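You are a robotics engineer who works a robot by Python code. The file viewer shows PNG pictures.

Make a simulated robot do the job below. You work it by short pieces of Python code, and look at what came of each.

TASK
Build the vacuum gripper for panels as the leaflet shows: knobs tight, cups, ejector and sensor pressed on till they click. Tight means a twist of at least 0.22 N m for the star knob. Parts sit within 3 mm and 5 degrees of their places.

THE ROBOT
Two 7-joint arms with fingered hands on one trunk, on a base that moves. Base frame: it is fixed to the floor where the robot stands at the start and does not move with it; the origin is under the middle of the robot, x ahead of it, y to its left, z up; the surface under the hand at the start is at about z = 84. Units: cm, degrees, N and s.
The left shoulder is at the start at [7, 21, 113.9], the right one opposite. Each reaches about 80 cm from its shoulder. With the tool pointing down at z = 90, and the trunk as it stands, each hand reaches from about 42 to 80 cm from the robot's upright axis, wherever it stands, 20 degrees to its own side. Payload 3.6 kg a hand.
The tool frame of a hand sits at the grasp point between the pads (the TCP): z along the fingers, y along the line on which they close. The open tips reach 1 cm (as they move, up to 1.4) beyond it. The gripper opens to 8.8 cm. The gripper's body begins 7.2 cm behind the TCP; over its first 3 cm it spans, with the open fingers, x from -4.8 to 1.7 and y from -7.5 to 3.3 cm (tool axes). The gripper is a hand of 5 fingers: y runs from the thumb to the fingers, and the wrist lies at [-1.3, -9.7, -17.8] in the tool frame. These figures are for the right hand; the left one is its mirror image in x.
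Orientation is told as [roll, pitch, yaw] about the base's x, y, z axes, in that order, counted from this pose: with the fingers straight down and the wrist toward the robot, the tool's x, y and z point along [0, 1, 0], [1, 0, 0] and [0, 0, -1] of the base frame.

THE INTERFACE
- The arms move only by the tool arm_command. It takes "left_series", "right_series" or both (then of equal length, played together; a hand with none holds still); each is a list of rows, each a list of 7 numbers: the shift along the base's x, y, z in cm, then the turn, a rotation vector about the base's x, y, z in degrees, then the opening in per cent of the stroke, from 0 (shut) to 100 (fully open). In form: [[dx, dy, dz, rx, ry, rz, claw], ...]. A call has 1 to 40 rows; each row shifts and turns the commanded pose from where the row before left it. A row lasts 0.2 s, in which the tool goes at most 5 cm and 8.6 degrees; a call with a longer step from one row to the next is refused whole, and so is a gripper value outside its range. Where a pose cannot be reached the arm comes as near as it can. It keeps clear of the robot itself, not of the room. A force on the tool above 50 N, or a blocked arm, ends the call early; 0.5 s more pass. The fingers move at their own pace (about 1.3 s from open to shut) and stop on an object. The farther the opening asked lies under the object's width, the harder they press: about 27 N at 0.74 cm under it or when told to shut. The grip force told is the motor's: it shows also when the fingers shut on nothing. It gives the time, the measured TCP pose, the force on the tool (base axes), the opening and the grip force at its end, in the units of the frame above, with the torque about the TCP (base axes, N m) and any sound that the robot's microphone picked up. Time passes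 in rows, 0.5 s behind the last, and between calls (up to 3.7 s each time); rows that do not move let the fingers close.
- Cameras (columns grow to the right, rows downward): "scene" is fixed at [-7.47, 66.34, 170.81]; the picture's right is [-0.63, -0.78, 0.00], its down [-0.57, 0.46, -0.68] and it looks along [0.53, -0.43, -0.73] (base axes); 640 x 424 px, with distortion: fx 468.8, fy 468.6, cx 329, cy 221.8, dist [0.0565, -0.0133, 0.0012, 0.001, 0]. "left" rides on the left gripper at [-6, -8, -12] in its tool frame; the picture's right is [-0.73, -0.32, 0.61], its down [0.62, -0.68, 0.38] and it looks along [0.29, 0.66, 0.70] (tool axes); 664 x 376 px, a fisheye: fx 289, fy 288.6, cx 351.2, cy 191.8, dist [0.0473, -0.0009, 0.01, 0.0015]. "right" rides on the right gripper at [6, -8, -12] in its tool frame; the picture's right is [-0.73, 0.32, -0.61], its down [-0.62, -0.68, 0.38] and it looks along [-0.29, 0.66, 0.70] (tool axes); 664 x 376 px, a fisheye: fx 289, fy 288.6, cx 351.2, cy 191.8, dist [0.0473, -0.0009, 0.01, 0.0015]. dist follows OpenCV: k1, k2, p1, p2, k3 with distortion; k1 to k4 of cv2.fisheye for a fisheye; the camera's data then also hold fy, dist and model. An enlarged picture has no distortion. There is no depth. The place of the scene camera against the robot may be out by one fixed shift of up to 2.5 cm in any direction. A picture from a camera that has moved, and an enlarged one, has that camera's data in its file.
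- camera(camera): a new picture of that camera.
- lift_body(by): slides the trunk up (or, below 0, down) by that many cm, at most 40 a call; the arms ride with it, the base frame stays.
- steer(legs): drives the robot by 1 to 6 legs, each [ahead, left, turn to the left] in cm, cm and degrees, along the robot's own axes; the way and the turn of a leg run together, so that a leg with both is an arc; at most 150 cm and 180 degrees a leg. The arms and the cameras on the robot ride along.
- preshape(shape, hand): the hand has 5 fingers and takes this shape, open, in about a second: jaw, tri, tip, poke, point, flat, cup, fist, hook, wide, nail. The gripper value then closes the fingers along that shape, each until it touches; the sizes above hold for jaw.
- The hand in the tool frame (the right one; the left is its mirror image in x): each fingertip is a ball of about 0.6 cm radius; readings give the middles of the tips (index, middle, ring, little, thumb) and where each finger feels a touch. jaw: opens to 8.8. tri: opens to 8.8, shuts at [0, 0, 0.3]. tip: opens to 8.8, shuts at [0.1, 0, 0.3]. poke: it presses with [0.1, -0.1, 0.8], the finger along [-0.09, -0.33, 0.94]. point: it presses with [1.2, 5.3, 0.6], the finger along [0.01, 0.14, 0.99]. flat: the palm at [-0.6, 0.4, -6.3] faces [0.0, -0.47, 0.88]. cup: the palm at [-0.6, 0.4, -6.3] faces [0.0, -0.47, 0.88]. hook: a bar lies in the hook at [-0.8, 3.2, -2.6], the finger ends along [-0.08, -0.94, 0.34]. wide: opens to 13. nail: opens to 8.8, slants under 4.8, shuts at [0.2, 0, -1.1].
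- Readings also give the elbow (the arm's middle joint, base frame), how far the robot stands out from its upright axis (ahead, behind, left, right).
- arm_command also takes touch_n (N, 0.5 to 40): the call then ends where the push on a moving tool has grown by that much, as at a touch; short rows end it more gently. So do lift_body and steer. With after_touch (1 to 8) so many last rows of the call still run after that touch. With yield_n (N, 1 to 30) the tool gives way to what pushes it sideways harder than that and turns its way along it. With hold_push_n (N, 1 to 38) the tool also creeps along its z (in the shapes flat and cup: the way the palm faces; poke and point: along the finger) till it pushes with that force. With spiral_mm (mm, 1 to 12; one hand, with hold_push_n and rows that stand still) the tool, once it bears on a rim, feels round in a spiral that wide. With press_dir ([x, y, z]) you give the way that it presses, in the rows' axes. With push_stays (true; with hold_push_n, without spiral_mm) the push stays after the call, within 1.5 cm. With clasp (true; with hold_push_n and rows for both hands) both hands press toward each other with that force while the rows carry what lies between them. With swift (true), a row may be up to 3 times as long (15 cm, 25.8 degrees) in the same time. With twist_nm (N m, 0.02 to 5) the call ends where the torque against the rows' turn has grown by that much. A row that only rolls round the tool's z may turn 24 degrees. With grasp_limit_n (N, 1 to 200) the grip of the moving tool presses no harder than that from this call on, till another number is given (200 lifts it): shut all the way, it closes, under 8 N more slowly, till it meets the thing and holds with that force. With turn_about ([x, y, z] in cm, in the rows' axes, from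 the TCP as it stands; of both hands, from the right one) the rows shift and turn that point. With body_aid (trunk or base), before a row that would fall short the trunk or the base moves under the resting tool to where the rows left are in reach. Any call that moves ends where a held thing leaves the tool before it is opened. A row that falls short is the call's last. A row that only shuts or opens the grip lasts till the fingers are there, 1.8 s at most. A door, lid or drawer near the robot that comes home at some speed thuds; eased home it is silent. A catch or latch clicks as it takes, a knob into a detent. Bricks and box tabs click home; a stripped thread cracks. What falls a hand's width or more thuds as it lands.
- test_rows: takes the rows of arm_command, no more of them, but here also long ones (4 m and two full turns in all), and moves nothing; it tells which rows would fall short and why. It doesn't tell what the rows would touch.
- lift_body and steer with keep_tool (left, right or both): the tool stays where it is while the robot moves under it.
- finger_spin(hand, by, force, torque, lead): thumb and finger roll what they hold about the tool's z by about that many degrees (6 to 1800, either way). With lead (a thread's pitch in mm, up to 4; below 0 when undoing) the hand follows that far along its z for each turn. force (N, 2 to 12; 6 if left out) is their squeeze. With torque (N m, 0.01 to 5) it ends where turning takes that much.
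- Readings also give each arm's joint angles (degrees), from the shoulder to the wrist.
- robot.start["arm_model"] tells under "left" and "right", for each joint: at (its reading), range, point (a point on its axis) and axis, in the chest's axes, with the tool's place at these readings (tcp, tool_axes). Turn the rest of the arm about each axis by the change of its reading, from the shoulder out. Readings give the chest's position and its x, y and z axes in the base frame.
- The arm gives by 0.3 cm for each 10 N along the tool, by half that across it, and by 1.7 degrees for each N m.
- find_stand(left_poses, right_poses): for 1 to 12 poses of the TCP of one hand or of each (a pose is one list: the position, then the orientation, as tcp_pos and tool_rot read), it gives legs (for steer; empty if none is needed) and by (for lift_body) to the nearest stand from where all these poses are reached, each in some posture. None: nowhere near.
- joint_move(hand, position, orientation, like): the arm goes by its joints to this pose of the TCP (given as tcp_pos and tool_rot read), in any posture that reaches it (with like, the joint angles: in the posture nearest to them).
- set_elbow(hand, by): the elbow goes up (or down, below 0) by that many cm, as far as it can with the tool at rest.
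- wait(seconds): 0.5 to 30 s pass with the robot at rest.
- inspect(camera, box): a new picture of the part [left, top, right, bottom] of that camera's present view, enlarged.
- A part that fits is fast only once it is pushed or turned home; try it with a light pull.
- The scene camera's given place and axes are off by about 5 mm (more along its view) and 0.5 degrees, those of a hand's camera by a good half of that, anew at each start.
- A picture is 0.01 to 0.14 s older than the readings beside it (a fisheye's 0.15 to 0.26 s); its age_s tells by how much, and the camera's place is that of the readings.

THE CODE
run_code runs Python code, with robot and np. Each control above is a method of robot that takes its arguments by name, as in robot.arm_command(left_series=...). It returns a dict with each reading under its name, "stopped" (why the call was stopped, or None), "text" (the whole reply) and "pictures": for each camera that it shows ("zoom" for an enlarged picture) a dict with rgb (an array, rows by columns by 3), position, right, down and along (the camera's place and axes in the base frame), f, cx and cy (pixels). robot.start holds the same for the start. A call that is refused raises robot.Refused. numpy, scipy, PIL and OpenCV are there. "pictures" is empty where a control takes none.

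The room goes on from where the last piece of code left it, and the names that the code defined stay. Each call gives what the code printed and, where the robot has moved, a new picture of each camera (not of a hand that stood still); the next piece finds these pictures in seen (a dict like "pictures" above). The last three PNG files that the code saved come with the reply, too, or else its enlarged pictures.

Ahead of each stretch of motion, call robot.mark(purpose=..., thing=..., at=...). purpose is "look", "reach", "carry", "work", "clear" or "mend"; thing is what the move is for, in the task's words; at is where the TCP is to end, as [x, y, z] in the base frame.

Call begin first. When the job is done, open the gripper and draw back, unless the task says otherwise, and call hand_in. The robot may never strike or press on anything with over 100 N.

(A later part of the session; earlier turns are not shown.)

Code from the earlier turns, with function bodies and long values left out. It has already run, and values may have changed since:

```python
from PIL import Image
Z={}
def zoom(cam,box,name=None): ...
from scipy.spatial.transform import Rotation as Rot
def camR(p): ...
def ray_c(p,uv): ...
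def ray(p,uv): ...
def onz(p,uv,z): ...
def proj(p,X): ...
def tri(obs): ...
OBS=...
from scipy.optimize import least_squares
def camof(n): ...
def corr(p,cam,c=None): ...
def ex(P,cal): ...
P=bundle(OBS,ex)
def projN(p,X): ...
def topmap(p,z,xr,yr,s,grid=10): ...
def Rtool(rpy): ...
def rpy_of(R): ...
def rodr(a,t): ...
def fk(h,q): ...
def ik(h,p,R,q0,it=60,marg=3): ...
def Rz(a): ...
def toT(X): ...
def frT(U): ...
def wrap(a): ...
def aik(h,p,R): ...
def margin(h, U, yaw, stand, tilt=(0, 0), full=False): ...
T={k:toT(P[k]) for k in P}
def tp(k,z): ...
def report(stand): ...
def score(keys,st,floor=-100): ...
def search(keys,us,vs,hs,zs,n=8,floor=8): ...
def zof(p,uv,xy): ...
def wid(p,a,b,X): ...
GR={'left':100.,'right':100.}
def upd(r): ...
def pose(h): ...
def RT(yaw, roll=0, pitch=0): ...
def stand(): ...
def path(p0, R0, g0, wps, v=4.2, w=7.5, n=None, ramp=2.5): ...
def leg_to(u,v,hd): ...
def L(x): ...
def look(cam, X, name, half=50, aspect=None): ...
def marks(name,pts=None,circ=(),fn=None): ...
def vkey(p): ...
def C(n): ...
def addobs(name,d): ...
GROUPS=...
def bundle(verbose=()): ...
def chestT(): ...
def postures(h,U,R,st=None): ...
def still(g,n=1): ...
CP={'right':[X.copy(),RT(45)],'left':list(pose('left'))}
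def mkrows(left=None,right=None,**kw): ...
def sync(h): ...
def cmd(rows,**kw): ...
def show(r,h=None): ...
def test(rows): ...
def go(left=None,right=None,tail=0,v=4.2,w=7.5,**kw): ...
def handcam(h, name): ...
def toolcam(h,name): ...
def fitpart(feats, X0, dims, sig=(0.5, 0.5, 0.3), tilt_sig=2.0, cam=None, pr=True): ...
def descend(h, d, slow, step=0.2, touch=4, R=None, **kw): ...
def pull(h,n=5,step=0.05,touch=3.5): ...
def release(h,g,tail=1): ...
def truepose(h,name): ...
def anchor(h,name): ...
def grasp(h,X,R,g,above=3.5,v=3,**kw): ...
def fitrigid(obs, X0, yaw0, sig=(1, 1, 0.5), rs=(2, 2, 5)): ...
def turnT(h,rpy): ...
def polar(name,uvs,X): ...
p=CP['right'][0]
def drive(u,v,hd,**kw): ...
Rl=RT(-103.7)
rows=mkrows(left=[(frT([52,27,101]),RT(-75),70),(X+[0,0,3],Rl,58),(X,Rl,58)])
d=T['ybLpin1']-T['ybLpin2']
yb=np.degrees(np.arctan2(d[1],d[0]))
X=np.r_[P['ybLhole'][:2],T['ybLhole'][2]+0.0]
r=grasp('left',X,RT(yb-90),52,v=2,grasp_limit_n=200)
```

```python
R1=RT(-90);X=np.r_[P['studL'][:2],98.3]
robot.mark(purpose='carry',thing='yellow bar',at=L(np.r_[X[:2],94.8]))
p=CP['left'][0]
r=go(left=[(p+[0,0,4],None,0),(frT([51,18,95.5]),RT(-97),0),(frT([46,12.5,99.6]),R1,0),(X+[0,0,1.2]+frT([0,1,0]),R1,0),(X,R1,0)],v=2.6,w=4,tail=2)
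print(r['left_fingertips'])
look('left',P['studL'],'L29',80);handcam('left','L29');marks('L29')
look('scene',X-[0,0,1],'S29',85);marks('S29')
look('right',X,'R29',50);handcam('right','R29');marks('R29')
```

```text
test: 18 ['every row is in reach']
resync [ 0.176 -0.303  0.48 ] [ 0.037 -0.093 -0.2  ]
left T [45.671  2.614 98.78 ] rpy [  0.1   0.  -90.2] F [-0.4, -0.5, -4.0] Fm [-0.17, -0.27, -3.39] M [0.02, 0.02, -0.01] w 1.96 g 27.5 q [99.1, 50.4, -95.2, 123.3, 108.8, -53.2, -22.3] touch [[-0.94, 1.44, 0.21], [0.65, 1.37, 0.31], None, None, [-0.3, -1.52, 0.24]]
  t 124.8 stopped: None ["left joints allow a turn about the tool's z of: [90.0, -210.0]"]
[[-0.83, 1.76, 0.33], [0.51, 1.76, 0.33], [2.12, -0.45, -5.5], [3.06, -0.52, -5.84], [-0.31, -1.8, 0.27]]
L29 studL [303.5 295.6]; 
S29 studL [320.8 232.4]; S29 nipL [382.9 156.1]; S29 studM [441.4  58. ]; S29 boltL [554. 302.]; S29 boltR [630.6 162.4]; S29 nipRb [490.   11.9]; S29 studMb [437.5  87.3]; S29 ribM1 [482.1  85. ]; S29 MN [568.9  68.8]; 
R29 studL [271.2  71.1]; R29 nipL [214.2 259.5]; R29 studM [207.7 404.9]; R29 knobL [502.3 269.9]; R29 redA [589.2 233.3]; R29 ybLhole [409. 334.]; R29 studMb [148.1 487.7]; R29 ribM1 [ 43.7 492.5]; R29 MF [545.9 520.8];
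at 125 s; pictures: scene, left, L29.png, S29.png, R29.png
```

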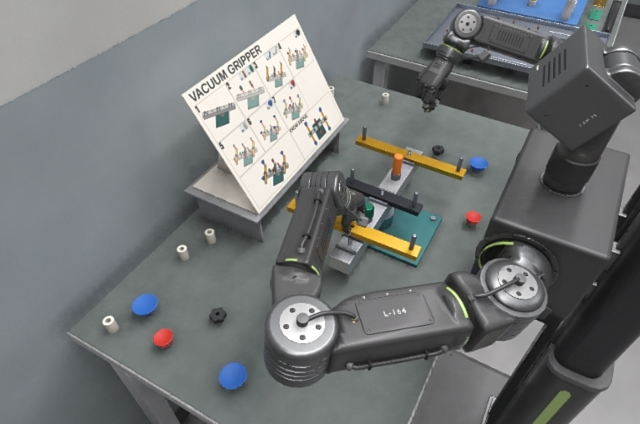

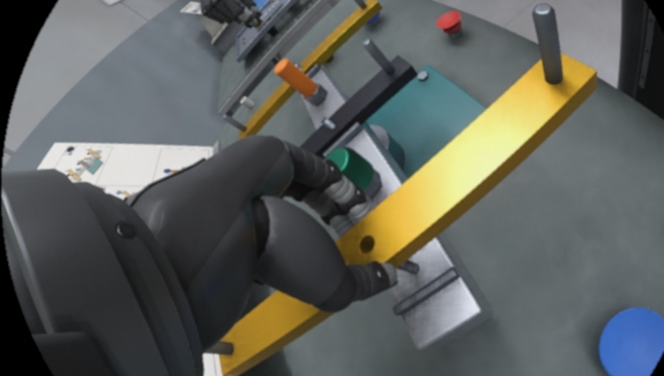

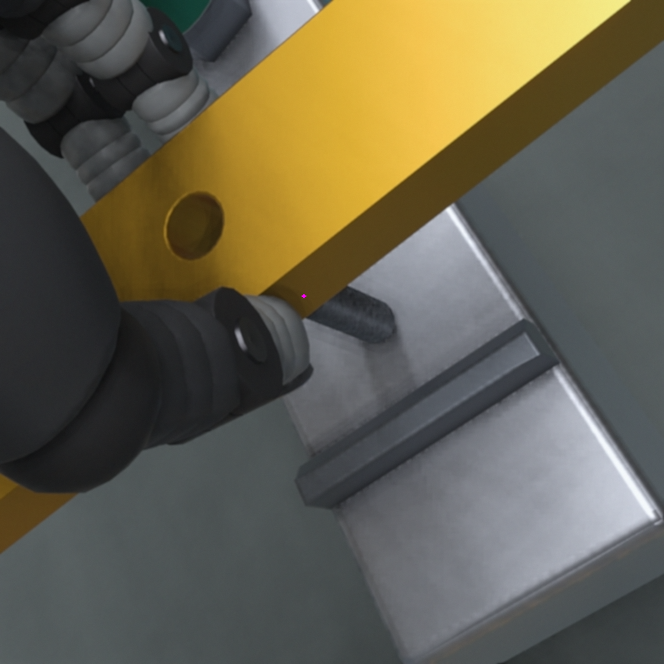

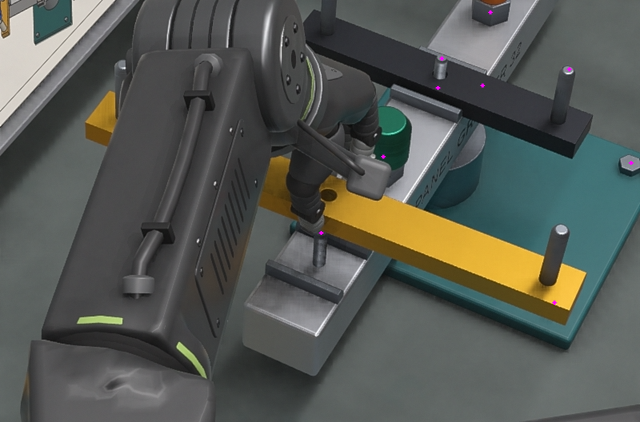

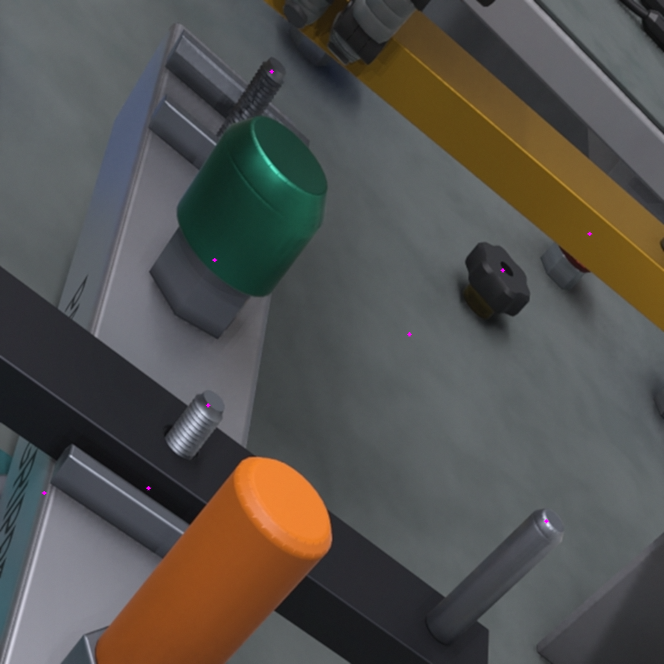

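```python
P.pop('ribM1',None)
Z['L29f']=seen['left']
addobs('L29f',{'boltR':(423,75),'MN':(367.5,42),'studM':(327.5,121)})
OBS['studLb']=[('L29',(377,323)),('S29',(319,262)),('S_b2',(180,297))];GROUPS[-2].append('studLb') if 'studRb' in GROUPS[-2] else None
addobs('S29',{'MN':(569,70)})
bundle(verbose=('studL','studLb','MN'))
ob=[('L29',(194,225),(0,0,0)),('L29f',(543,10),(-13.15,0,4.25)),('L29f',(597,69.5),(-15,1.47,0)),('L29f',(598,84),(-15,1.47,-1.25)),('L29f',(562,53.5),(-15,-1.47,0)),
('S29',(329,195.5),(0,0,0)),('S29',(561,229),(-13.15,0,4.25)),('S29',(122,64),(13.15,0,4.25)),('S29',(85,121),(15,1.47,0)),('S29',(86,139),(15,1.47,-1.25)),('S29',(586,272),(-15,-1.47,0)),('S29',(570,309),(-15,1.47,0)),('S29',(567,326),(-15,1.47,-1.25))]
fitrigid(ob[:5],pose('left')[0],0,sig=(1,1,.1),rs=(3,5,5));xb=fitrigid(ob,pose('left')[0],0,rs=(3,5,5));anchor('left','L29')
print('hole',toT(tri([(C('L29'),(194,225)),(C('S29'),(329,195.5))])[0]),toT(onz(C('L29'),(194,225),xb[2])),toT(onz(C('S29'),(329,195.5),xb[2])))
```

```text
{'scene': array([-0.15 , -1.037, -1.128,  0.1  ,  0.566, -0.311]), 'left': array([-0.116, -0.049,  0.074,  0.012, -0.145,  0.17 ]), 'right': array([-0.052, -0.001,  0.307,  0.254,  0.111,  0.071])} 52.5 174
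studL [45.494  2.923 95.414] [1.9, 1.0, 1.9, 1.8, 0.7, 0.2, 1.5]
green [ 52.58  -64.488  88.196] [4.1, 0.3, 1.0]
MN [ 37.205 -14.02   98.331] [0.5, 0.3, 2.1, 1.4, 0.5, 0.6]
studLb [45.505  2.878 92.711] [0.4, 0.1, 0.9]
centre [45.283  2.665 98.711] rpy [-0.392 -1.324  2.542] cost 59.2
centre [45.252  2.729 98.694] rpy [ 0.026 -1.557  2.84 ] cost 71.8
true [45.66   2.652 98.765] CP [45.671  2.614 98.78 ] read [45.671  2.614 98.78 ] [  0.142  -0.087 -90.145]
hole [45.345  2.556 98.455] [45.312  2.654 98.694] [45.183  2.822 98.694]
at 125 s; pictures: none, as the robot has not moved
```

```python
zoom('scene',[330,205,436,275],'S29b');zoom('left',[500,0,620,120],'L29b')
for n,uvs in(('S29',[(329,195.5)]),):print(proj(C('S29b'),onz(C(n),uvs[0],98.6)))
print(toT(onz(C('L28'),(295,338),85.14)),toT(truepose('left','L28')[0]))
```

```text
[135.692 128.74 ]
[58.589 18.459 85.14 ] [58.837 18.395 85.138]
at 125 s; pictures: 183_zoom.png, 184_zoom.png
```

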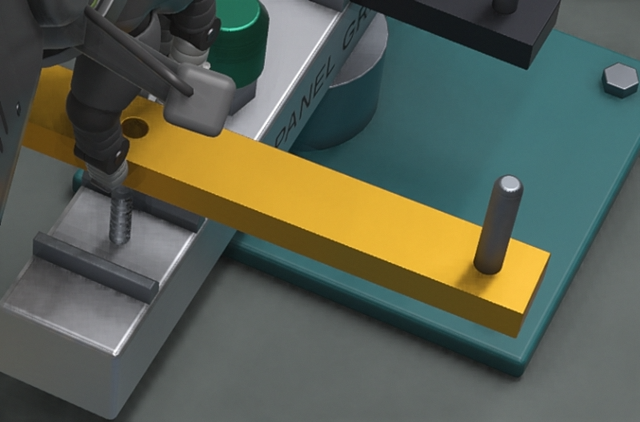

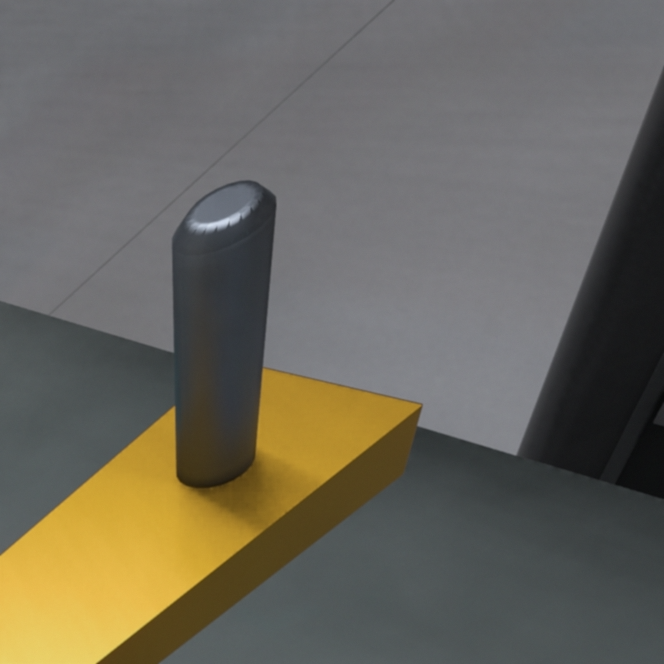

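```python
OBS['t29hole']=[('L29',(194,225)),('S29b',(135.5,127.5))];OBS['t29pin']=[('L29b',(222,204)),('S29b',(509.5,183))]
OBS['t29c']=[('L29b',(423,404)),('S29b',(524,312))];OBS['t29cb']=[('L29b',(405,472)),('S29b',(518,338))]
OBS['t29beam']=[('L29',(660,519)),('S29b',(114,354))];addobs('S29b',{'studLb':(119.5,236)})
bundle(verbose=('t29hole','t29pin','t29c','t29cb','t29beam','studLb','studL'))
ob=[('L29',(194,225),(0,0,0)),('L29b',(222,204),(-13.15,0,4.25)),('L29b',(423,404),(-15.0,1.47,0)),('L29b',(405,472),(-15.0,1.47,-1.25)),
('S29b',(135.5,127.5),(0,0,0)),('S29b',(509.5,183),(-13.15,0,4.25)),('S29',(122,64),(13.15,0,4.25)),('S29',(85,121),(15,1.47,0)),('S29b',(550,254),(-15,-1.47,0)),('S29b',(524,312),(-15,1.47,0)),('S29b',(518,338),(-15,1.47,-1.25))]
xb=fitrigid(ob,pose('left')[0],0,rs=(3,5,5));print(toT(truepose('left','L29')[0]))
```

```text
{'scene': array([-0.109, -1.161, -1.227,  0.048,  0.543, -0.314]), 'left': array([-0.083, -0.018,  0.046,  0.08 , -0.221,  0.168]), 'right': array([-0.035, -0.013,  0.295,  0.257,  0.101,  0.07 ])} 55.3 185
studL [45.49   2.92  95.443] [1.9, 1.2, 2.1, 1.8, 0.8, 0.2, 1.5]
green [ 52.587 -64.484  88.205] [4.0, 0.4, 1.0]
studLb [45.492  2.91  92.754] [0.6, 0.4, 0.6, 0.6]
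t29hole [45.231  2.787 98.818] [0.7, 1.5]
t29pin [ 31.95    2.05  102.565] [1.2, 1.8]
t29c [30.243  3.385 98.162] [0.3, 0.4]
t29cb [30.239  3.355 96.736] [0.0, 0.0]
t29beam [43.193  7.72  92.568] [0.6, 1.1]
centre [45.254  2.78  98.792] rpy [-0.254 -2.522  3.32 ] cost 10.3
[45.665  2.655 98.741]
at 125 s; pictures: none, as the robot has not moved
```

```python
d=frT([0.25,0.14,-1.4])
r=go(left=[(CP['left'][0]+d,turnT('left',[0,2.4,-3.2]),0)],v=0.4,w=0.9,tail=2)
look('left',P['studL'],'L30',80);handcam('left','L30');zoom('scene',[330,205,436,275],'S30');zoom('left',[500,0,620,120],'L30b')
```

```text
test: 9 ['every row is in reach']
dev [-0.23   0.183 -0.163] [0.103 0.034 0.1  ]
left T [45.683  2.965 97.21 ] rpy [ -2.3   0.1 -93.3] F [-0.7, 0.2, -3.4] Fm [-0.14, 0.48, -3.64] M [-0.01, -0.01, 0.0] w 1.94 g 26.5 q [96.9, 49.6, -96.2, 120.3, 112.3, -54.2, -28.8] touch [[-0.73, 1.51, 0.28], [0.59, 1.55, 0.38], None, None, [-0.06, -1.46, 0.21]]
  t 126.7 stopped: None ["left joints allow a turn about the tool's z of: [80.0, -210.0]"]
at 127 s; pictures: scene, left, 187_zoom.png, 188_zoom.png, 189_zoom.png
```

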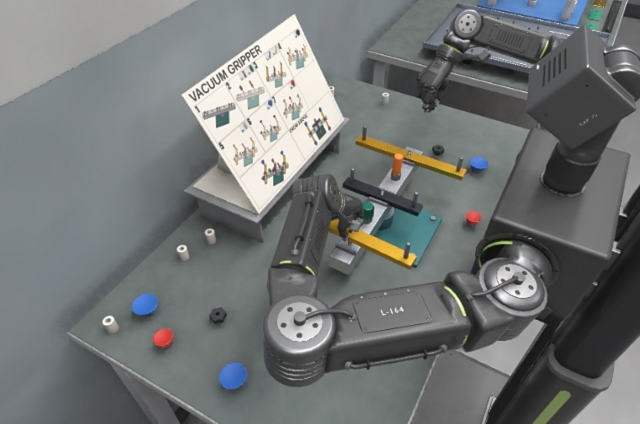

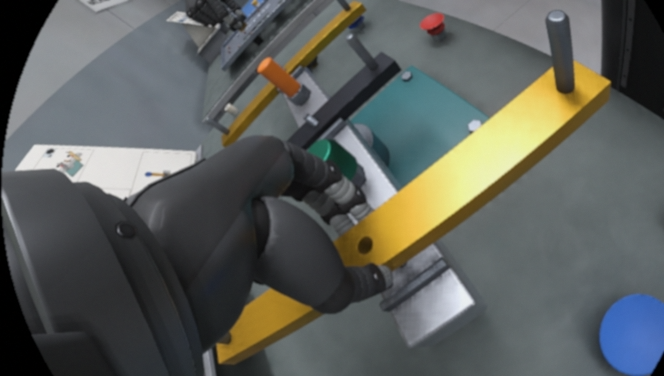

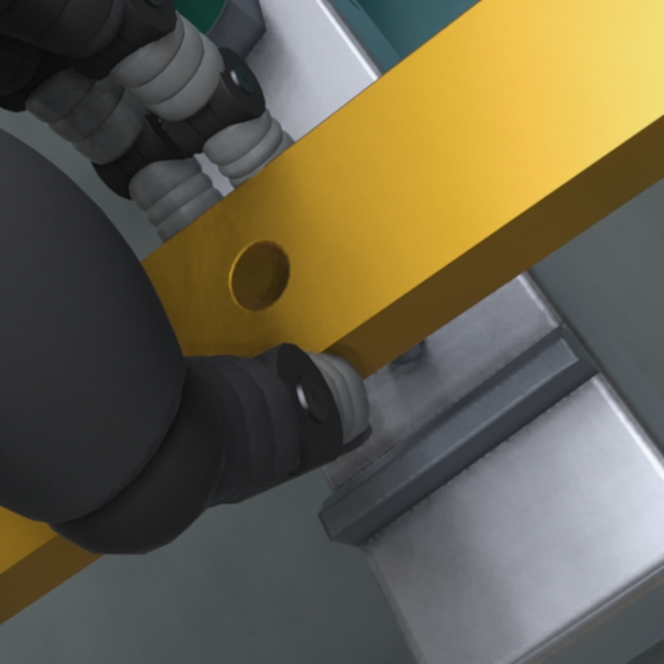

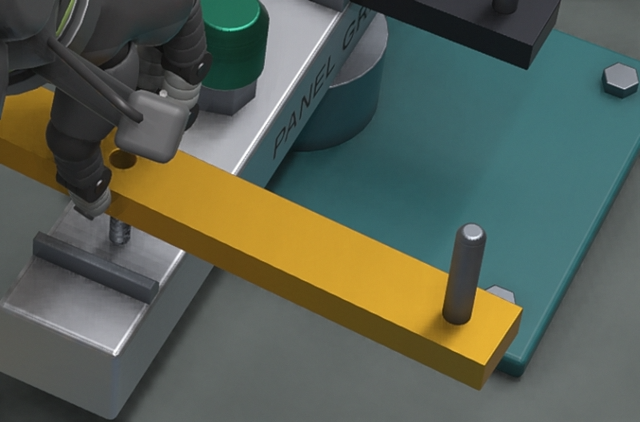

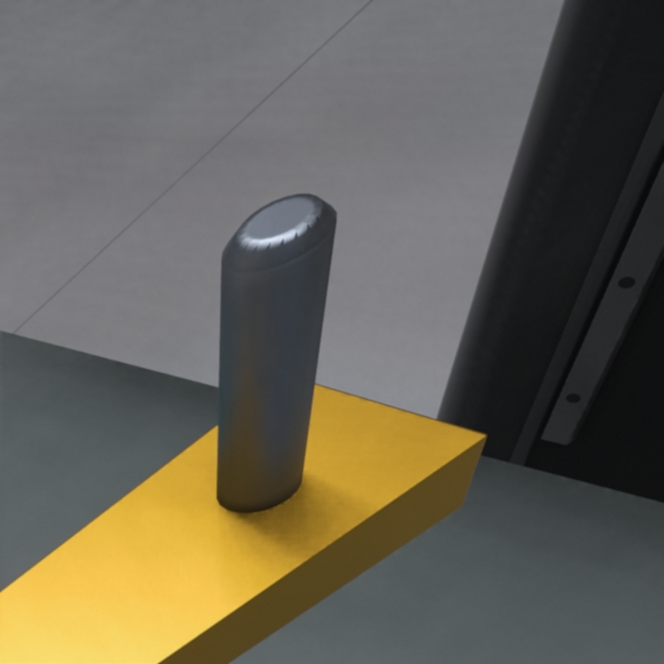

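```python
Z['L30f']=seen['left'];addobs('L30f',{'boltR':(407,75.5),'MN':(352.5,37),'studM':(309,116.5),'t29beam':(474,303)})
OBS['t30hole']=[('L30',(260,274.5)),('S30',(123,158.5))];OBS['t30pin']=[('L30b',(280,220)),('S30',(472,231))];OBS['t30c']=[('L30b',(488,435)),('S30',(486,367))]
OBS['t29beam']=OBS['t29beam'][:2]
bundle(verbose=('t30hole','t30pin','t30c','studLb','studL'))
ob=[('L30',(260,274.5),(0,0,0)),('L30b',(280,220),(-13.15,0,4.25)),('L30b',(488,435),(-15.0,1.47,0)),('L30b',(466,503),(-15.0,1.47,-1.4)),
('S30',(123,158.5),(0,0,0)),('S30',(472,231),(-13.15,0,4.25)),('S30',(523,309),(-15,-1.47,0)),('S30',(486,367),(-15,1.47,0)),('S30',(481,391),(-15,1.47,-1.4))]
xb=fitrigid(ob,pose('left')[0],0,rs=(3,5,5));print(toT(truepose('left','L30')[0]))
```

```text
{'scene': array([-0.093, -1.237, -1.31 ,  0.014,  0.532, -0.313]), 'left': array([-0.064,  0.008,  0.001,  0.097, -0.285,  0.149]), 'right': array([-0.028, -0.018,  0.28 ,  0.265,  0.098,  0.067])} 59.2 194
studL [45.485  2.922 95.457] [1.9, 1.1, 2.4, 1.8, 0.8, 0.2, 1.5]
green [ 52.587 -64.482  88.211] [4.0, 0.4, 0.9]
studLb [45.49   2.913 92.772] [0.6, 0.5, 0.6, 0.7]
t30hole [45.704  2.68  96.819] [0.7, 1.7]
t30pin [ 32.411   3.839 101.661] [0.4, 0.5]
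t30c [30.622  5.403 97.268] [0.6, 0.8]
centre [45.508  3.034 97.349] rpy [ 0.58  -0.052 -3.519] cost 4.2
[45.801  2.859 97.215]
at 127 s; pictures: none, as the robot has not moved
```

```python
robot.mark(purpose='carry',thing='yellow bar',at=L(np.r_[P['studL'][:2],94.8]))
d=frT([-0.02,-0.11,-0.1])
rows=[L(np.r_[d,0,0,0,0])]+still(0,1)+[[0,0,-0.2,0,0,0,0]]*5+[[0,0,-0.2,0,0,0.3,0]]*7
z0=pose('left')[0][2]
r=cmd({'left_series':rows},touch_n=7);print('bar top z',97.3+r['left_tcp_pos'][2]-z0)
look('left',P['studL'],'L31',80);zoom('scene',[330,205,436,275],'S31')
```

```text
dev [-0.117  0.115 -0.092] [-0.205 -0.077 -0.125]
left T [45.716  2.833 94.74 ] rpy [ -2.3  -0.2 -91.4] F [-1.2, 2.7, 4.0] Fm None M [-0.05, -0.01, -0.04] w 1.94 g 27.0 q [94.4, 49.5, -97.9, 120.8, 108.0, -51.0, -26.7] touch [[-0.78, 1.59, 0.46], [0.68, 1.56, 0.42], None, None, [-0.24, -1.58, 0.3]]
  t 130.0 stopped: None ["left joints allow a turn about the tool's z of: [110.0, -210.0]"]
bar top z 94.83
at 130 s; pictures: scene, left, 192_zoom.png, 193_zoom.png
```

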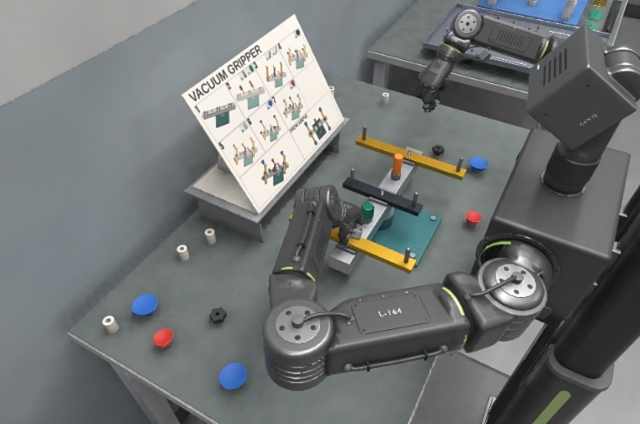

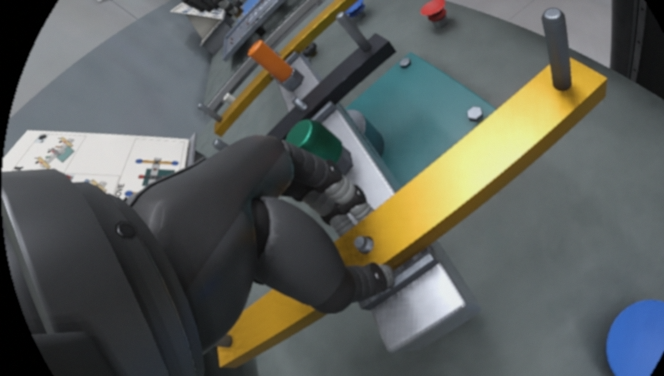

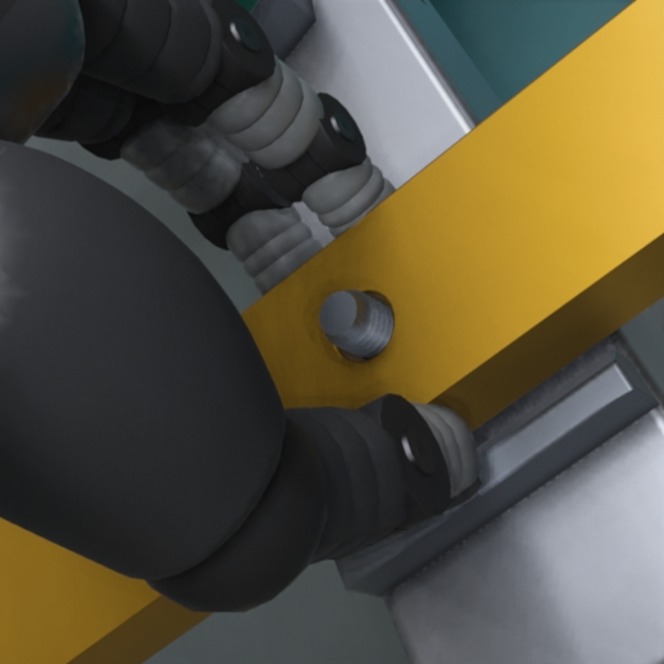

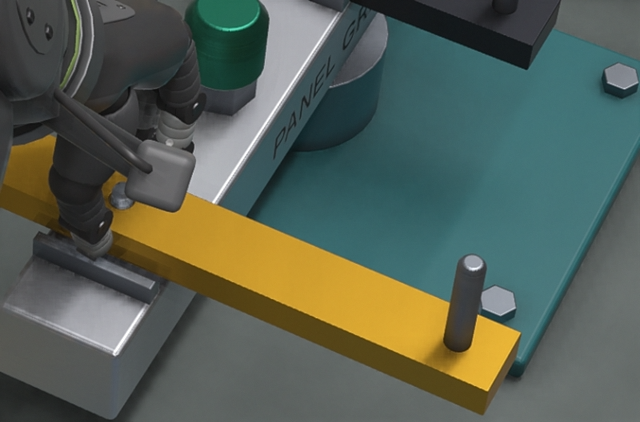

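```python
u=toT(onz(C('S31'),(472,262),99.1));yaw=np.degrees(np.arctan2(T['studL'][1]-u[1],T['studL'][0]-u[0]));print(u,yaw)
assert abs(yaw)<3.5
robot.mark(purpose='clear',thing='yellow bar',at=L(CP['left'][0]+[0,0,0.3]))
r=cmd({'left_series':[[0,0,0.1,0,0,0,24],[0,0,0.1,0,0,0,30],[0,0,0.05,0,0,0,36],[0,0,0.05,0,0,0,46]]})
look('left',P['studL'],'L32',80);zoom('scene',[330,205,436,275],'S32');look('scene',pose('right')[0],'S32k',53)
```

```text
[32.41   2.953 99.1  ] -0.1384207407949223
dev [-0.043 -0.126 -0.069] [-0.154 -0.058 -0.094]
left T [45.76   2.621 95.04 ] rpy [ -2.3  -0.2 -91.4] F [0.3, 0.9, -0.1] Fm None M [0.04, -0.01, 0.0] w 4.05 g 0.1 q [94.5, 49.2, -97.7, 120.7, 108.2, -51.2, -26.5] touch None
  t 131.9 stopped: None ["left joints allow a turn about the tool's z of: [100.0, -210.0]"]
at 132 s; pictures: scene, left, 196_zoom.png, 197_zoom.png, 198_zoom.png
```

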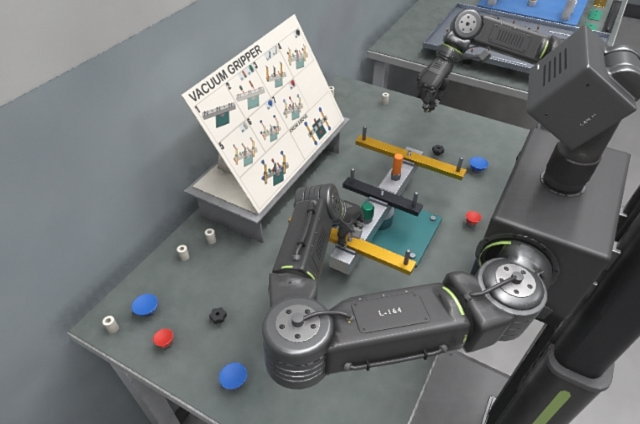

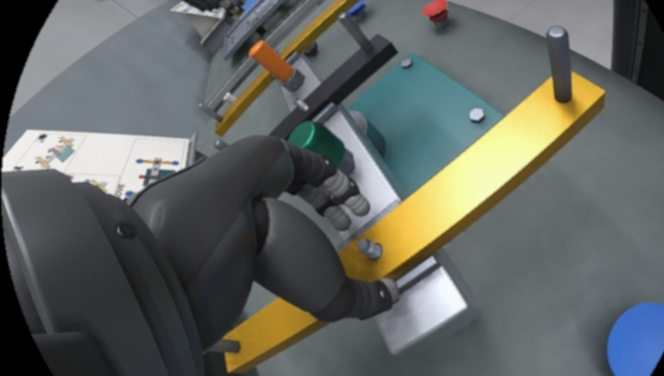

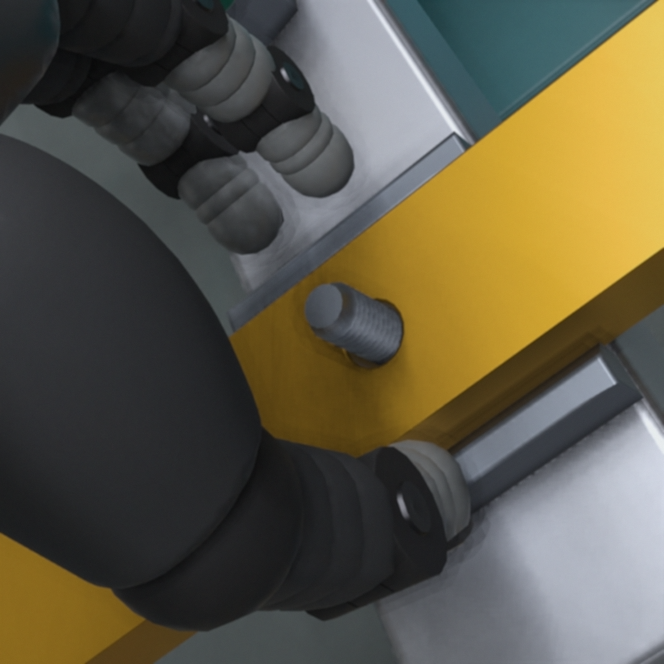

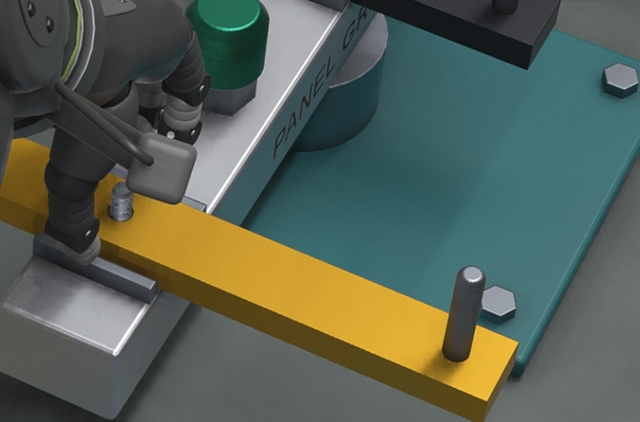

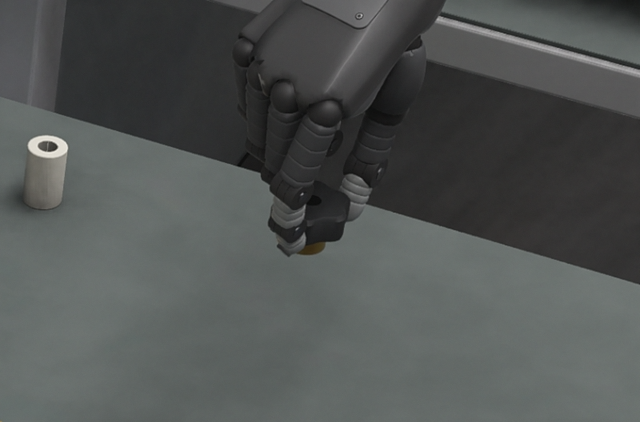

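```python
from scipy.ndimage import map_coordinates, gaussian_filter
Z['L32f']=seen['left'];addobs('L32f',{'boltR':(406,63),'boltL':(477,115.5),'MN':(343,17.5)});addobs('L32',{'studL':(323,305)});OBS['LN']=[('L32f',(557,33)),('S32',(473,274))]
GROUPS.append(['LN','RN','MN']);bundle(verbose=('LN','RN','MN','studL'))
def edgepts(name,c,r0,r1,sign=1,n=72,angs=None,chan=None):
    im=Z[name]['rgb'].astype(float);g=gaussian_filter(im.mean(2) if chan is None else im@np.array(chan,float),1.2);out=[]
    for a in (np.linspace(0,360,n,endpoint=False) if angs is None else angs):
        rs=np.arange(r0,r1,0.25);d=np.array([np.cos(np.radians(a)),np.sin(np.radians(a))])
        v=map_coordinates(g,[c[1]+rs*d[1],c[0]+rs*d[0]],order=1,mode='nearest');dv=gaussian_filter(np.gradient(v),2)
        i=np.argmax(np.abs(dv) if sign==0 else sign*dv);out.append(np.array(c)+rs[i]*d)
    return np.array(out)
def fitcircle(cam,pts,X0,r,n0=(0,0,1),rs=0.003,zs=5,ts=30):
    # 3-D circle through picture points; returns centre, normal, radius
    rays=[ray(cam,uv) for uv in pts];o=rays[0][0];D=np.array([d for _,d in rays]);n0=np.array(n0,float)
    def nn(x): return Rot.from_rotvec([x[3],x[4],0],degrees=True).apply(n0)
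    def f(x):
        n=nn(x);t=((x[:3]-o)@n)/(D@n);q=o+D*t[:,None]
        return np.r_[(np.linalg.norm(q-x[:3],axis=1)-x[5])/0.006,(x[5]-r)/rs,(x[2]-X0[2])/zs,x[3:5]/ts]
    s=least_squares(f,np.r_[X0,0,0,r],loss='cauchy');return s.x[:3],nn(s.x),s.x[5],np.median(np.abs(s.fun[:len(pts)]))*0.006
def hole(h,name,c,r0,r1,r=0.44,z=-0.3,**kw):
    pts=edgepts(name,c,r0,r1);t=toolcam(h,name)
    X,n,rr,e=fitcircle(t,pts,onz(t,c,z),r,n0=(0,0,-1),**kw);print(name,'tool centre',X,'up',n,'tilt x,y',np.degrees(n[:2]),'r',round(rr,3),'err',round(e,4));return X,n
hole('right','R24',(355,305),20,50,z=5.05,rs=0.1,zs=0.05);hole('right','R25',(344,303),25,60,z=-0.28,rs=0.1,zs=0.05);hole('right','R26k',(395,349),25,60,z=-0.28,rs=0.1,zs=0.05)
st=stand()
for y in(20,35,50,65,80,95):print(y,[round(margin('right',np.r_[T[k][:2],97],y,st)) for k in('studR','studM')],round(margin('right',T['knobR1'],y,st)),'|',[round(margin('left',np.r_[T[k][:2],97],-y,st)) for k in('studL','studM')],round(margin('left',T['knobL'],-y,st)))
```

```text
{'scene': array([-0.041, -1.195, -1.3  ,  0.042,  0.508, -0.301]), 'left': array([-0.04 ,  0.015, -0.014,  0.115, -0.302,  0.119]), 'right': array([-0.018, -0.013,  0.278,  0.277,  0.106,  0.068])} 62.0 200
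studL [45.482  2.89  95.483] [2.5, 1.5, 1.5, 2.0, 0.4, 0.2, 1.5, 1.1]
green [ 52.597 -64.489  88.226] [4.1, 0.4, 1.0]
MN [ 37.194 -14.009  98.385] [0.4, 0.5, 2.1, 1.4, 0.5, 0.3, 1.3, 0.9]
RN [ 32.234 -31.116  98.391] [0.6, 0.1, 1.1]
LN [32.293  2.887 98.391] [0.8, 1.4]
R24 tool centre [0.176 0.258 5.049] up [-0.003 -0.01  -1.   ] tilt x,y [-0.182 -0.575] r 0.432 err 0.0019
R25 tool centre [-0.385  0.081 -0.282] up [-0.01   0.005 -1.   ] tilt x,y [-0.589  0.281] r 0.439 err 0.0019
R26k tool centre [-0.599 -0.011 -0.282] up [-0.037  0.007 -0.999] tilt x,y [-2.109  0.381] r 0.437 err 0.002
20 [3, 0] 26 | [3, 11] 44
35 [8, 2] 32 | [4, 22] 43
50 [14, 6] 38 | [7, 25] 38
65 [19, 11] 37 | [12, 28] 30
80 [25, 16] 29 | [17, 32] 20
95 [24, 22] 21 | [23, 38] 8
at 132 s; pictures: none, as the robot has not moved
```

```python
Rr=RT(85)@Rot.from_rotvec([0,-2,0],degrees=True).as_matrix()
print('knob up in base',Rr@np.array([-0.037,0.007,-0.999]))
if abs((Rr@np.array([-0.037,0.007,-0.999]))[:2]).max()>0.03: Rr=RT(85)@Rot.from_rotvec([0,2,0],degrees=True).as_matrix()
print('knob up in base',Rr@np.array([-0.037,0.007,-0.999]))
Xr=P['studR']+[0,0,4.3]-Rr@np.array([-0.45,0,0])
p=CP['left'][0];Xl=np.r_[P['knobL'][:2],91.0];Rl=RT(-30)
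robot.mark(purpose='carry',thing='star knob',at=L(Xr-[0,0,2.5]))
r=go(right=[(Xr+[0,0,2.0]+frT([0,-2,0]),Rr,0),(Xr,Rr,0)],left=[(p+[0,0,4],None,46),(frT([49,14,100]),RT(-72),70),(Xl+[0,0,3],Rl,90),(Xl,Rl,100)])
robot.mark(purpose='reach',thing='star knob',at=L(P['knobL']))
r=upd(robot.preshape(shape='tip',hand='left'));GR['left']=100;print(r['left_fingertips'],r['right_fingertips'])
look('right',P['studR']+[0,0,2],'R33',60);handcam('right','R33');marks('R33')
look('scene',P['studR']+[0,0,2],'S33',53);marks('S33')
look('left',P['knobL'],'L33',55);handcam('left','L33');marks('L33')
```

```text
knob up in base [-0.     0.007  1.   ]
knob up in base [-0.     0.007  1.   ]
test: 13 ['every row is in reach']
dev [-0.095 -0.289  0.08 ] [-0.113 -0.085  0.1  ]
dev [-0.056  0.399  0.183] [-0.154  0.162 -0.   ]
left T [63.402 28.143 91.08 ] rpy [ -0.1  -0.1 -29.9] F [1.2, -0.4, 0.4] Fm None M [-0.01, 0.02, 0.02] w 8.68 g 0.1 q [92.2, 66.2, -102.4, 93.2, 93.1, -42.4, -4.6] touch None
right T [ 44.973 -30.624  99.95 ] rpy [-1.8  0.1 85. ] F [0.2, -0.8, -0.7] Fm None M [0.0, 0.01, 0.0] w 2.42 g 12.5 q [81.3, 84.6, -74.0, 120.0, 120.5, -71.7, -52.9] touch [[-0.08, 1.55, 0.36], None, None, None, [-0.08, -1.56, 0.24]]
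  t 135.1 stopped: None ["left joints allow a turn about the tool's z of: [60.0, -120.0]", "right joints allow a turn about the tool's z of: [70.0, -20.0]"]
[[-0.06, 4.92, 0.22], [0.81, -0.3, -3.67], [2.11, -0.49, -4.61], [2.99, -0.69, -5.22], [0.02, -4.98, 0.04]] [[0.03, 1.87, 0.3], [-0.66, -0.19, -4.98], [-2.12, -0.43, -5.51], [-3.08, -0.48, -5.87], [0.15, -2.08, 0.2]]
R33 studR [260.3 331.5]; R33 studRb [158.2 366.2]; 
S33 nipR [231.  388.3]; S33 studR [311.7 250.5]; S33 ybRpin2 [281.9 111.7]; S33 ybRhole [64.4 77.3]; S33 knobR1 [485.9 234.4]; S33 bbhole [619.1 175.3]; S33 bbpin1 [483.7  54.3]; S33 nipRb [227.9 410.5]; S33 studRb [303.4 298.7]; S33 RN [622.1 294. ]; 
L33 knobL [305.1 300.5];
at 136 s; pictures: scene, right, left, R33.png, S33.png, L33.png
```

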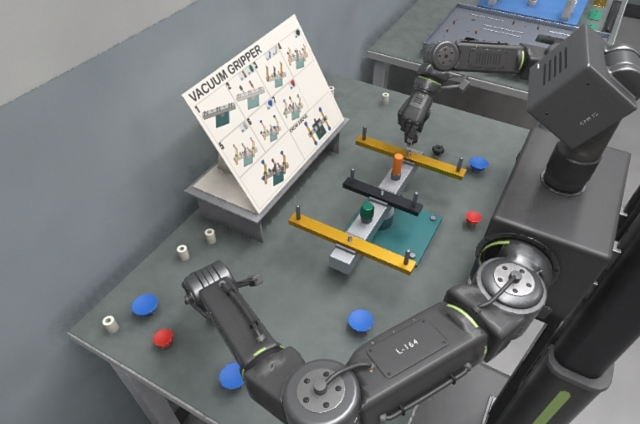

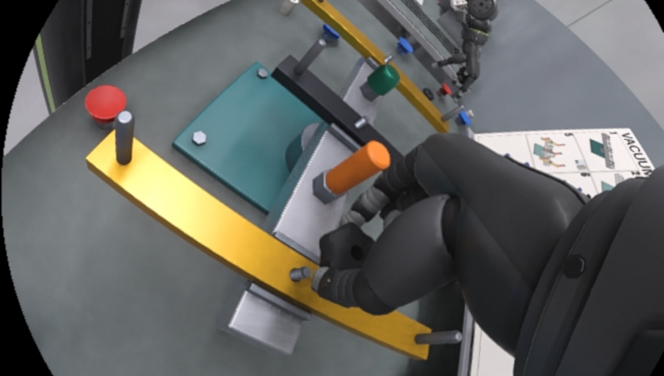

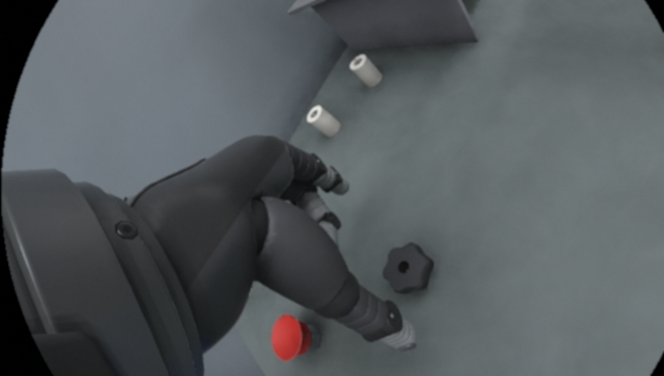

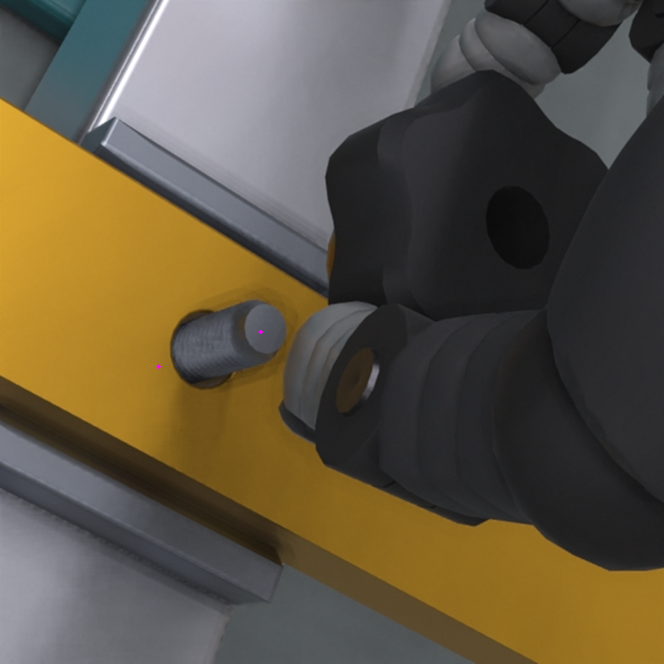

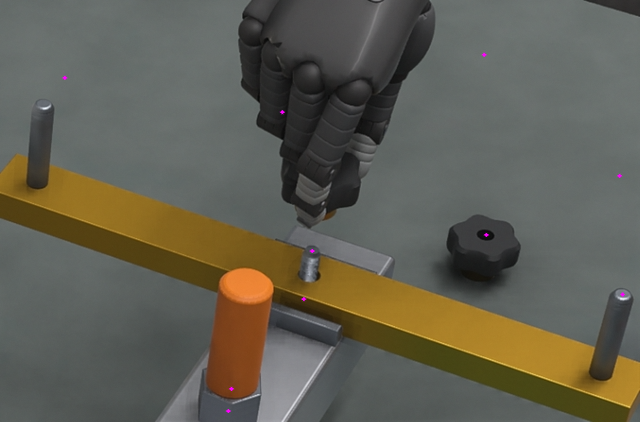

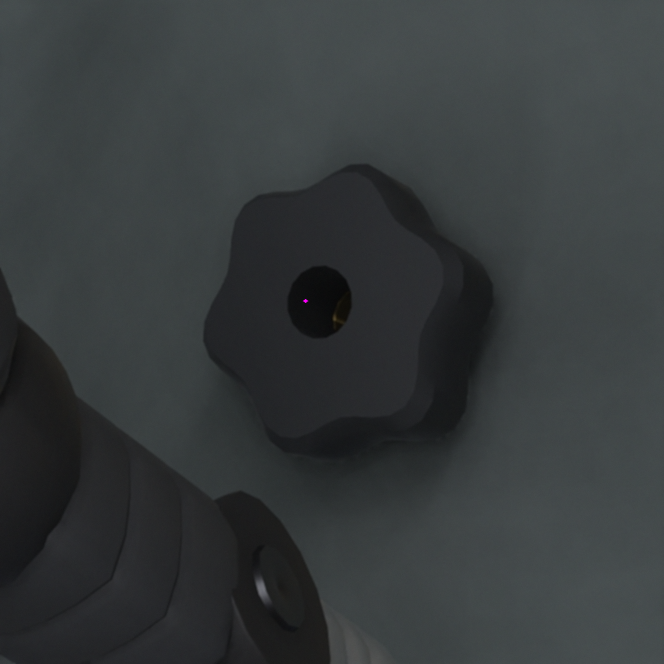

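```python
Z['R33f']=seen['right'];Z['L33f']=seen['left']
addobs('R33',{'studR':(265.5,328)});addobs('R33f',{'RN':(126,117),'boltR':(199.5,137.5),'boltL':(262.5,73),'studM':(363.5,120.5)})
OBS['RF']=[('S33',(44,103)),('S23',(122,101))];P['RF']=2*P['studR']-P['RN'];P['RF'][2]=98.35;GROUPS[-1].append('RF')
addobs('L33',{'knobL':(319.5,301.5)});addobs('L33f',{'slvA':(358,62.5),'slvB':(315,114),'redA':(286.5,337)})
OBS['green']=OBS['green'][1:]
bundle(verbose=('studR','knobL','RF'))
for zz in(-0.28,-0.45):
    Xk,n=hole('right','R33',(518,227),22,52,z=zz,rs=0.1,zs=0.03)
Xk,n=hole('right','R33',(518,227),22,52,r=0.435,z=-0.3,rs=0.002,zs=0.3)
pt,Rt=truepose('right','R33');top=pt+Rt@Xk;up=Rt@n;bot=top-2.15*up
print('top',toT(top),'up',np.degrees(toT(up)),'bottom',toT(bot),'stud',T['studR'])
for X_,nm in((top,'a'),(bot,'b')):print(proj(C('S33'),X_))
marks('R33',[top,bot],[(bot,0.9),(top-0.2*up,1.75),(top-1.2*up,1.75)]);marks('S33',[top,bot],[(bot,0.9),(top-1.2*up,1.75)])
Image.open('S33.png').crop((220,140,420,290)).resize((800,600),Image.LANCZOS).save('S33.png')
```

```text
{'scene': array([-0.038, -1.156, -1.207,  0.067,  0.515, -0.325]), 'left': array([-0.058,  0.01 ,  0.007,  0.124, -0.274,  0.109]), 'right': array([-0.032,  0.   ,  0.266,  0.291,  0.149,  0.087])} 66.5 210
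studR [ 45.491 -31.059  95.491] [1.4, 2.3, 0.3, 0.3, 0.3, 0.8, 1.2, 1.2]
knobL [63.434 28.394 85.977] [0.8, 0.3, 2.0, 0.7, 0.9]
RF [ 58.629 -31.235  98.398] [0.5, 0.5]
R33 tool centre [-0.677  0.052 -0.281] up [-0.034  0.019 -0.999] tilt x,y [-1.966  1.093] r 0.436 err 0.0021
R33 tool centre [-0.58  -0.064 -0.451] up [-0.034  0.019 -0.999] tilt x,y [-1.966  1.093] r 0.43 err 0.0021
R33 tool centre [-0.658  0.029 -0.314] up [-0.034  0.019 -0.999] tilt x,y [-1.973  1.101] r 0.435 err 0.0021
top [ 45.579 -30.744 100.178] up [ 0.298  1.146 57.284] bottom [ 45.568 -30.787  98.029] stud [ 45.491 -31.059  95.491]
[321.846 165.782]
[315.478 206.376]
R33  [517.7 226.5]; R33  [394.6 271. ]; 
S33  [321.8 165.8]; S33  [315.5 206.4];
at 136 s; pictures: R33.png, S33.png
```

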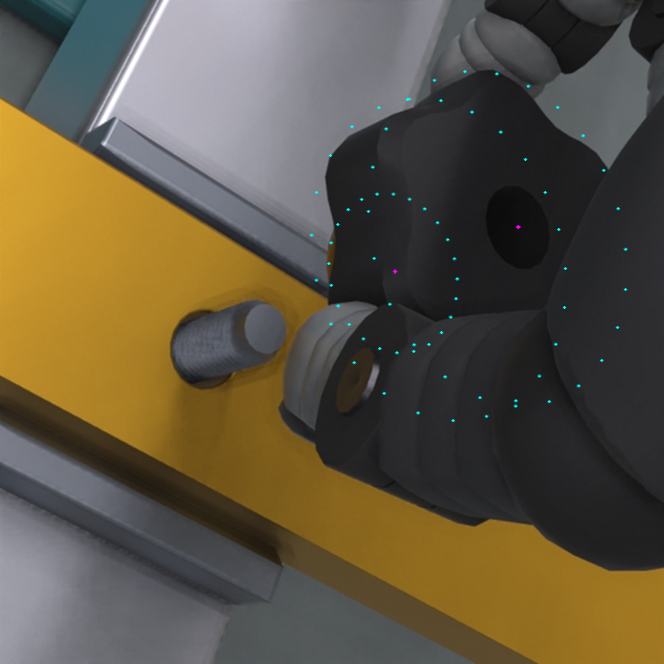

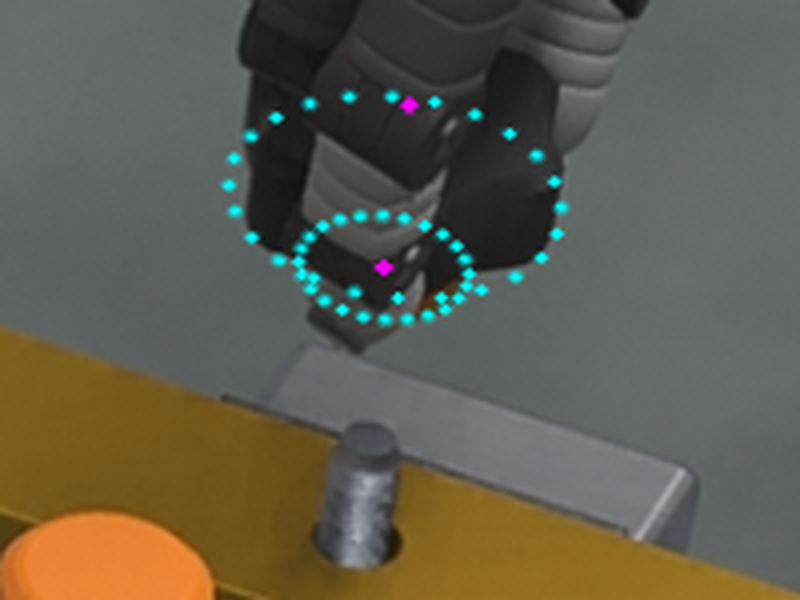

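```python
d=frT([-0.10,-0.28,-2.0])
robot.mark(purpose='carry',thing='star knob',at=L(CP['right'][0]+d-[0,0,0.8]))
r=descend('right',d,1.2,step=0.12,touch=3);print('knob bottom z',98.03+r['right_tcp_pos'][2]-99.95)
look('right',P['studR']+[0,0,1],'R34',60);handcam('right','R34');marks('R34');look('scene',P['studR']+[0,0,2],'S34',53);marks('S34',['studR'])
Image.open('S34.png').crop((220,160,420,310)).resize((800,600),Image.LANCZOS).save('S34.png')
```

```text
test: 15 ['every row is in reach']
dev [-0.002  0.161 -0.013] [-0.211  0.092  0.1  ]
right T [ 44.913 -31.042  96.6  ] rpy [-1.8  0.2 85.1] F [0.1, -0.6, -0.9] Fm None M [-0.02, 0.0, -0.01] w 2.48 g 11.7 q [77.4, 85.4, -76.2, 120.3, 118.5, -67.4, -56.3] touch [[-0.04, 1.55, 0.26], None, None, None, [-0.06, -1.57, 0.18]]
  t 139.4 stopped: None ["right joints allow a turn about the tool's z of: [60.0, -20.0]"]
knob bottom z 94.67999999999999
R34 studR [278.8 344.2]; R34 studRb [140.3 393. ]; 
S34 studR [317.3 250.6];
at 139 s; pictures: scene, right, R34.png, S34.png
```

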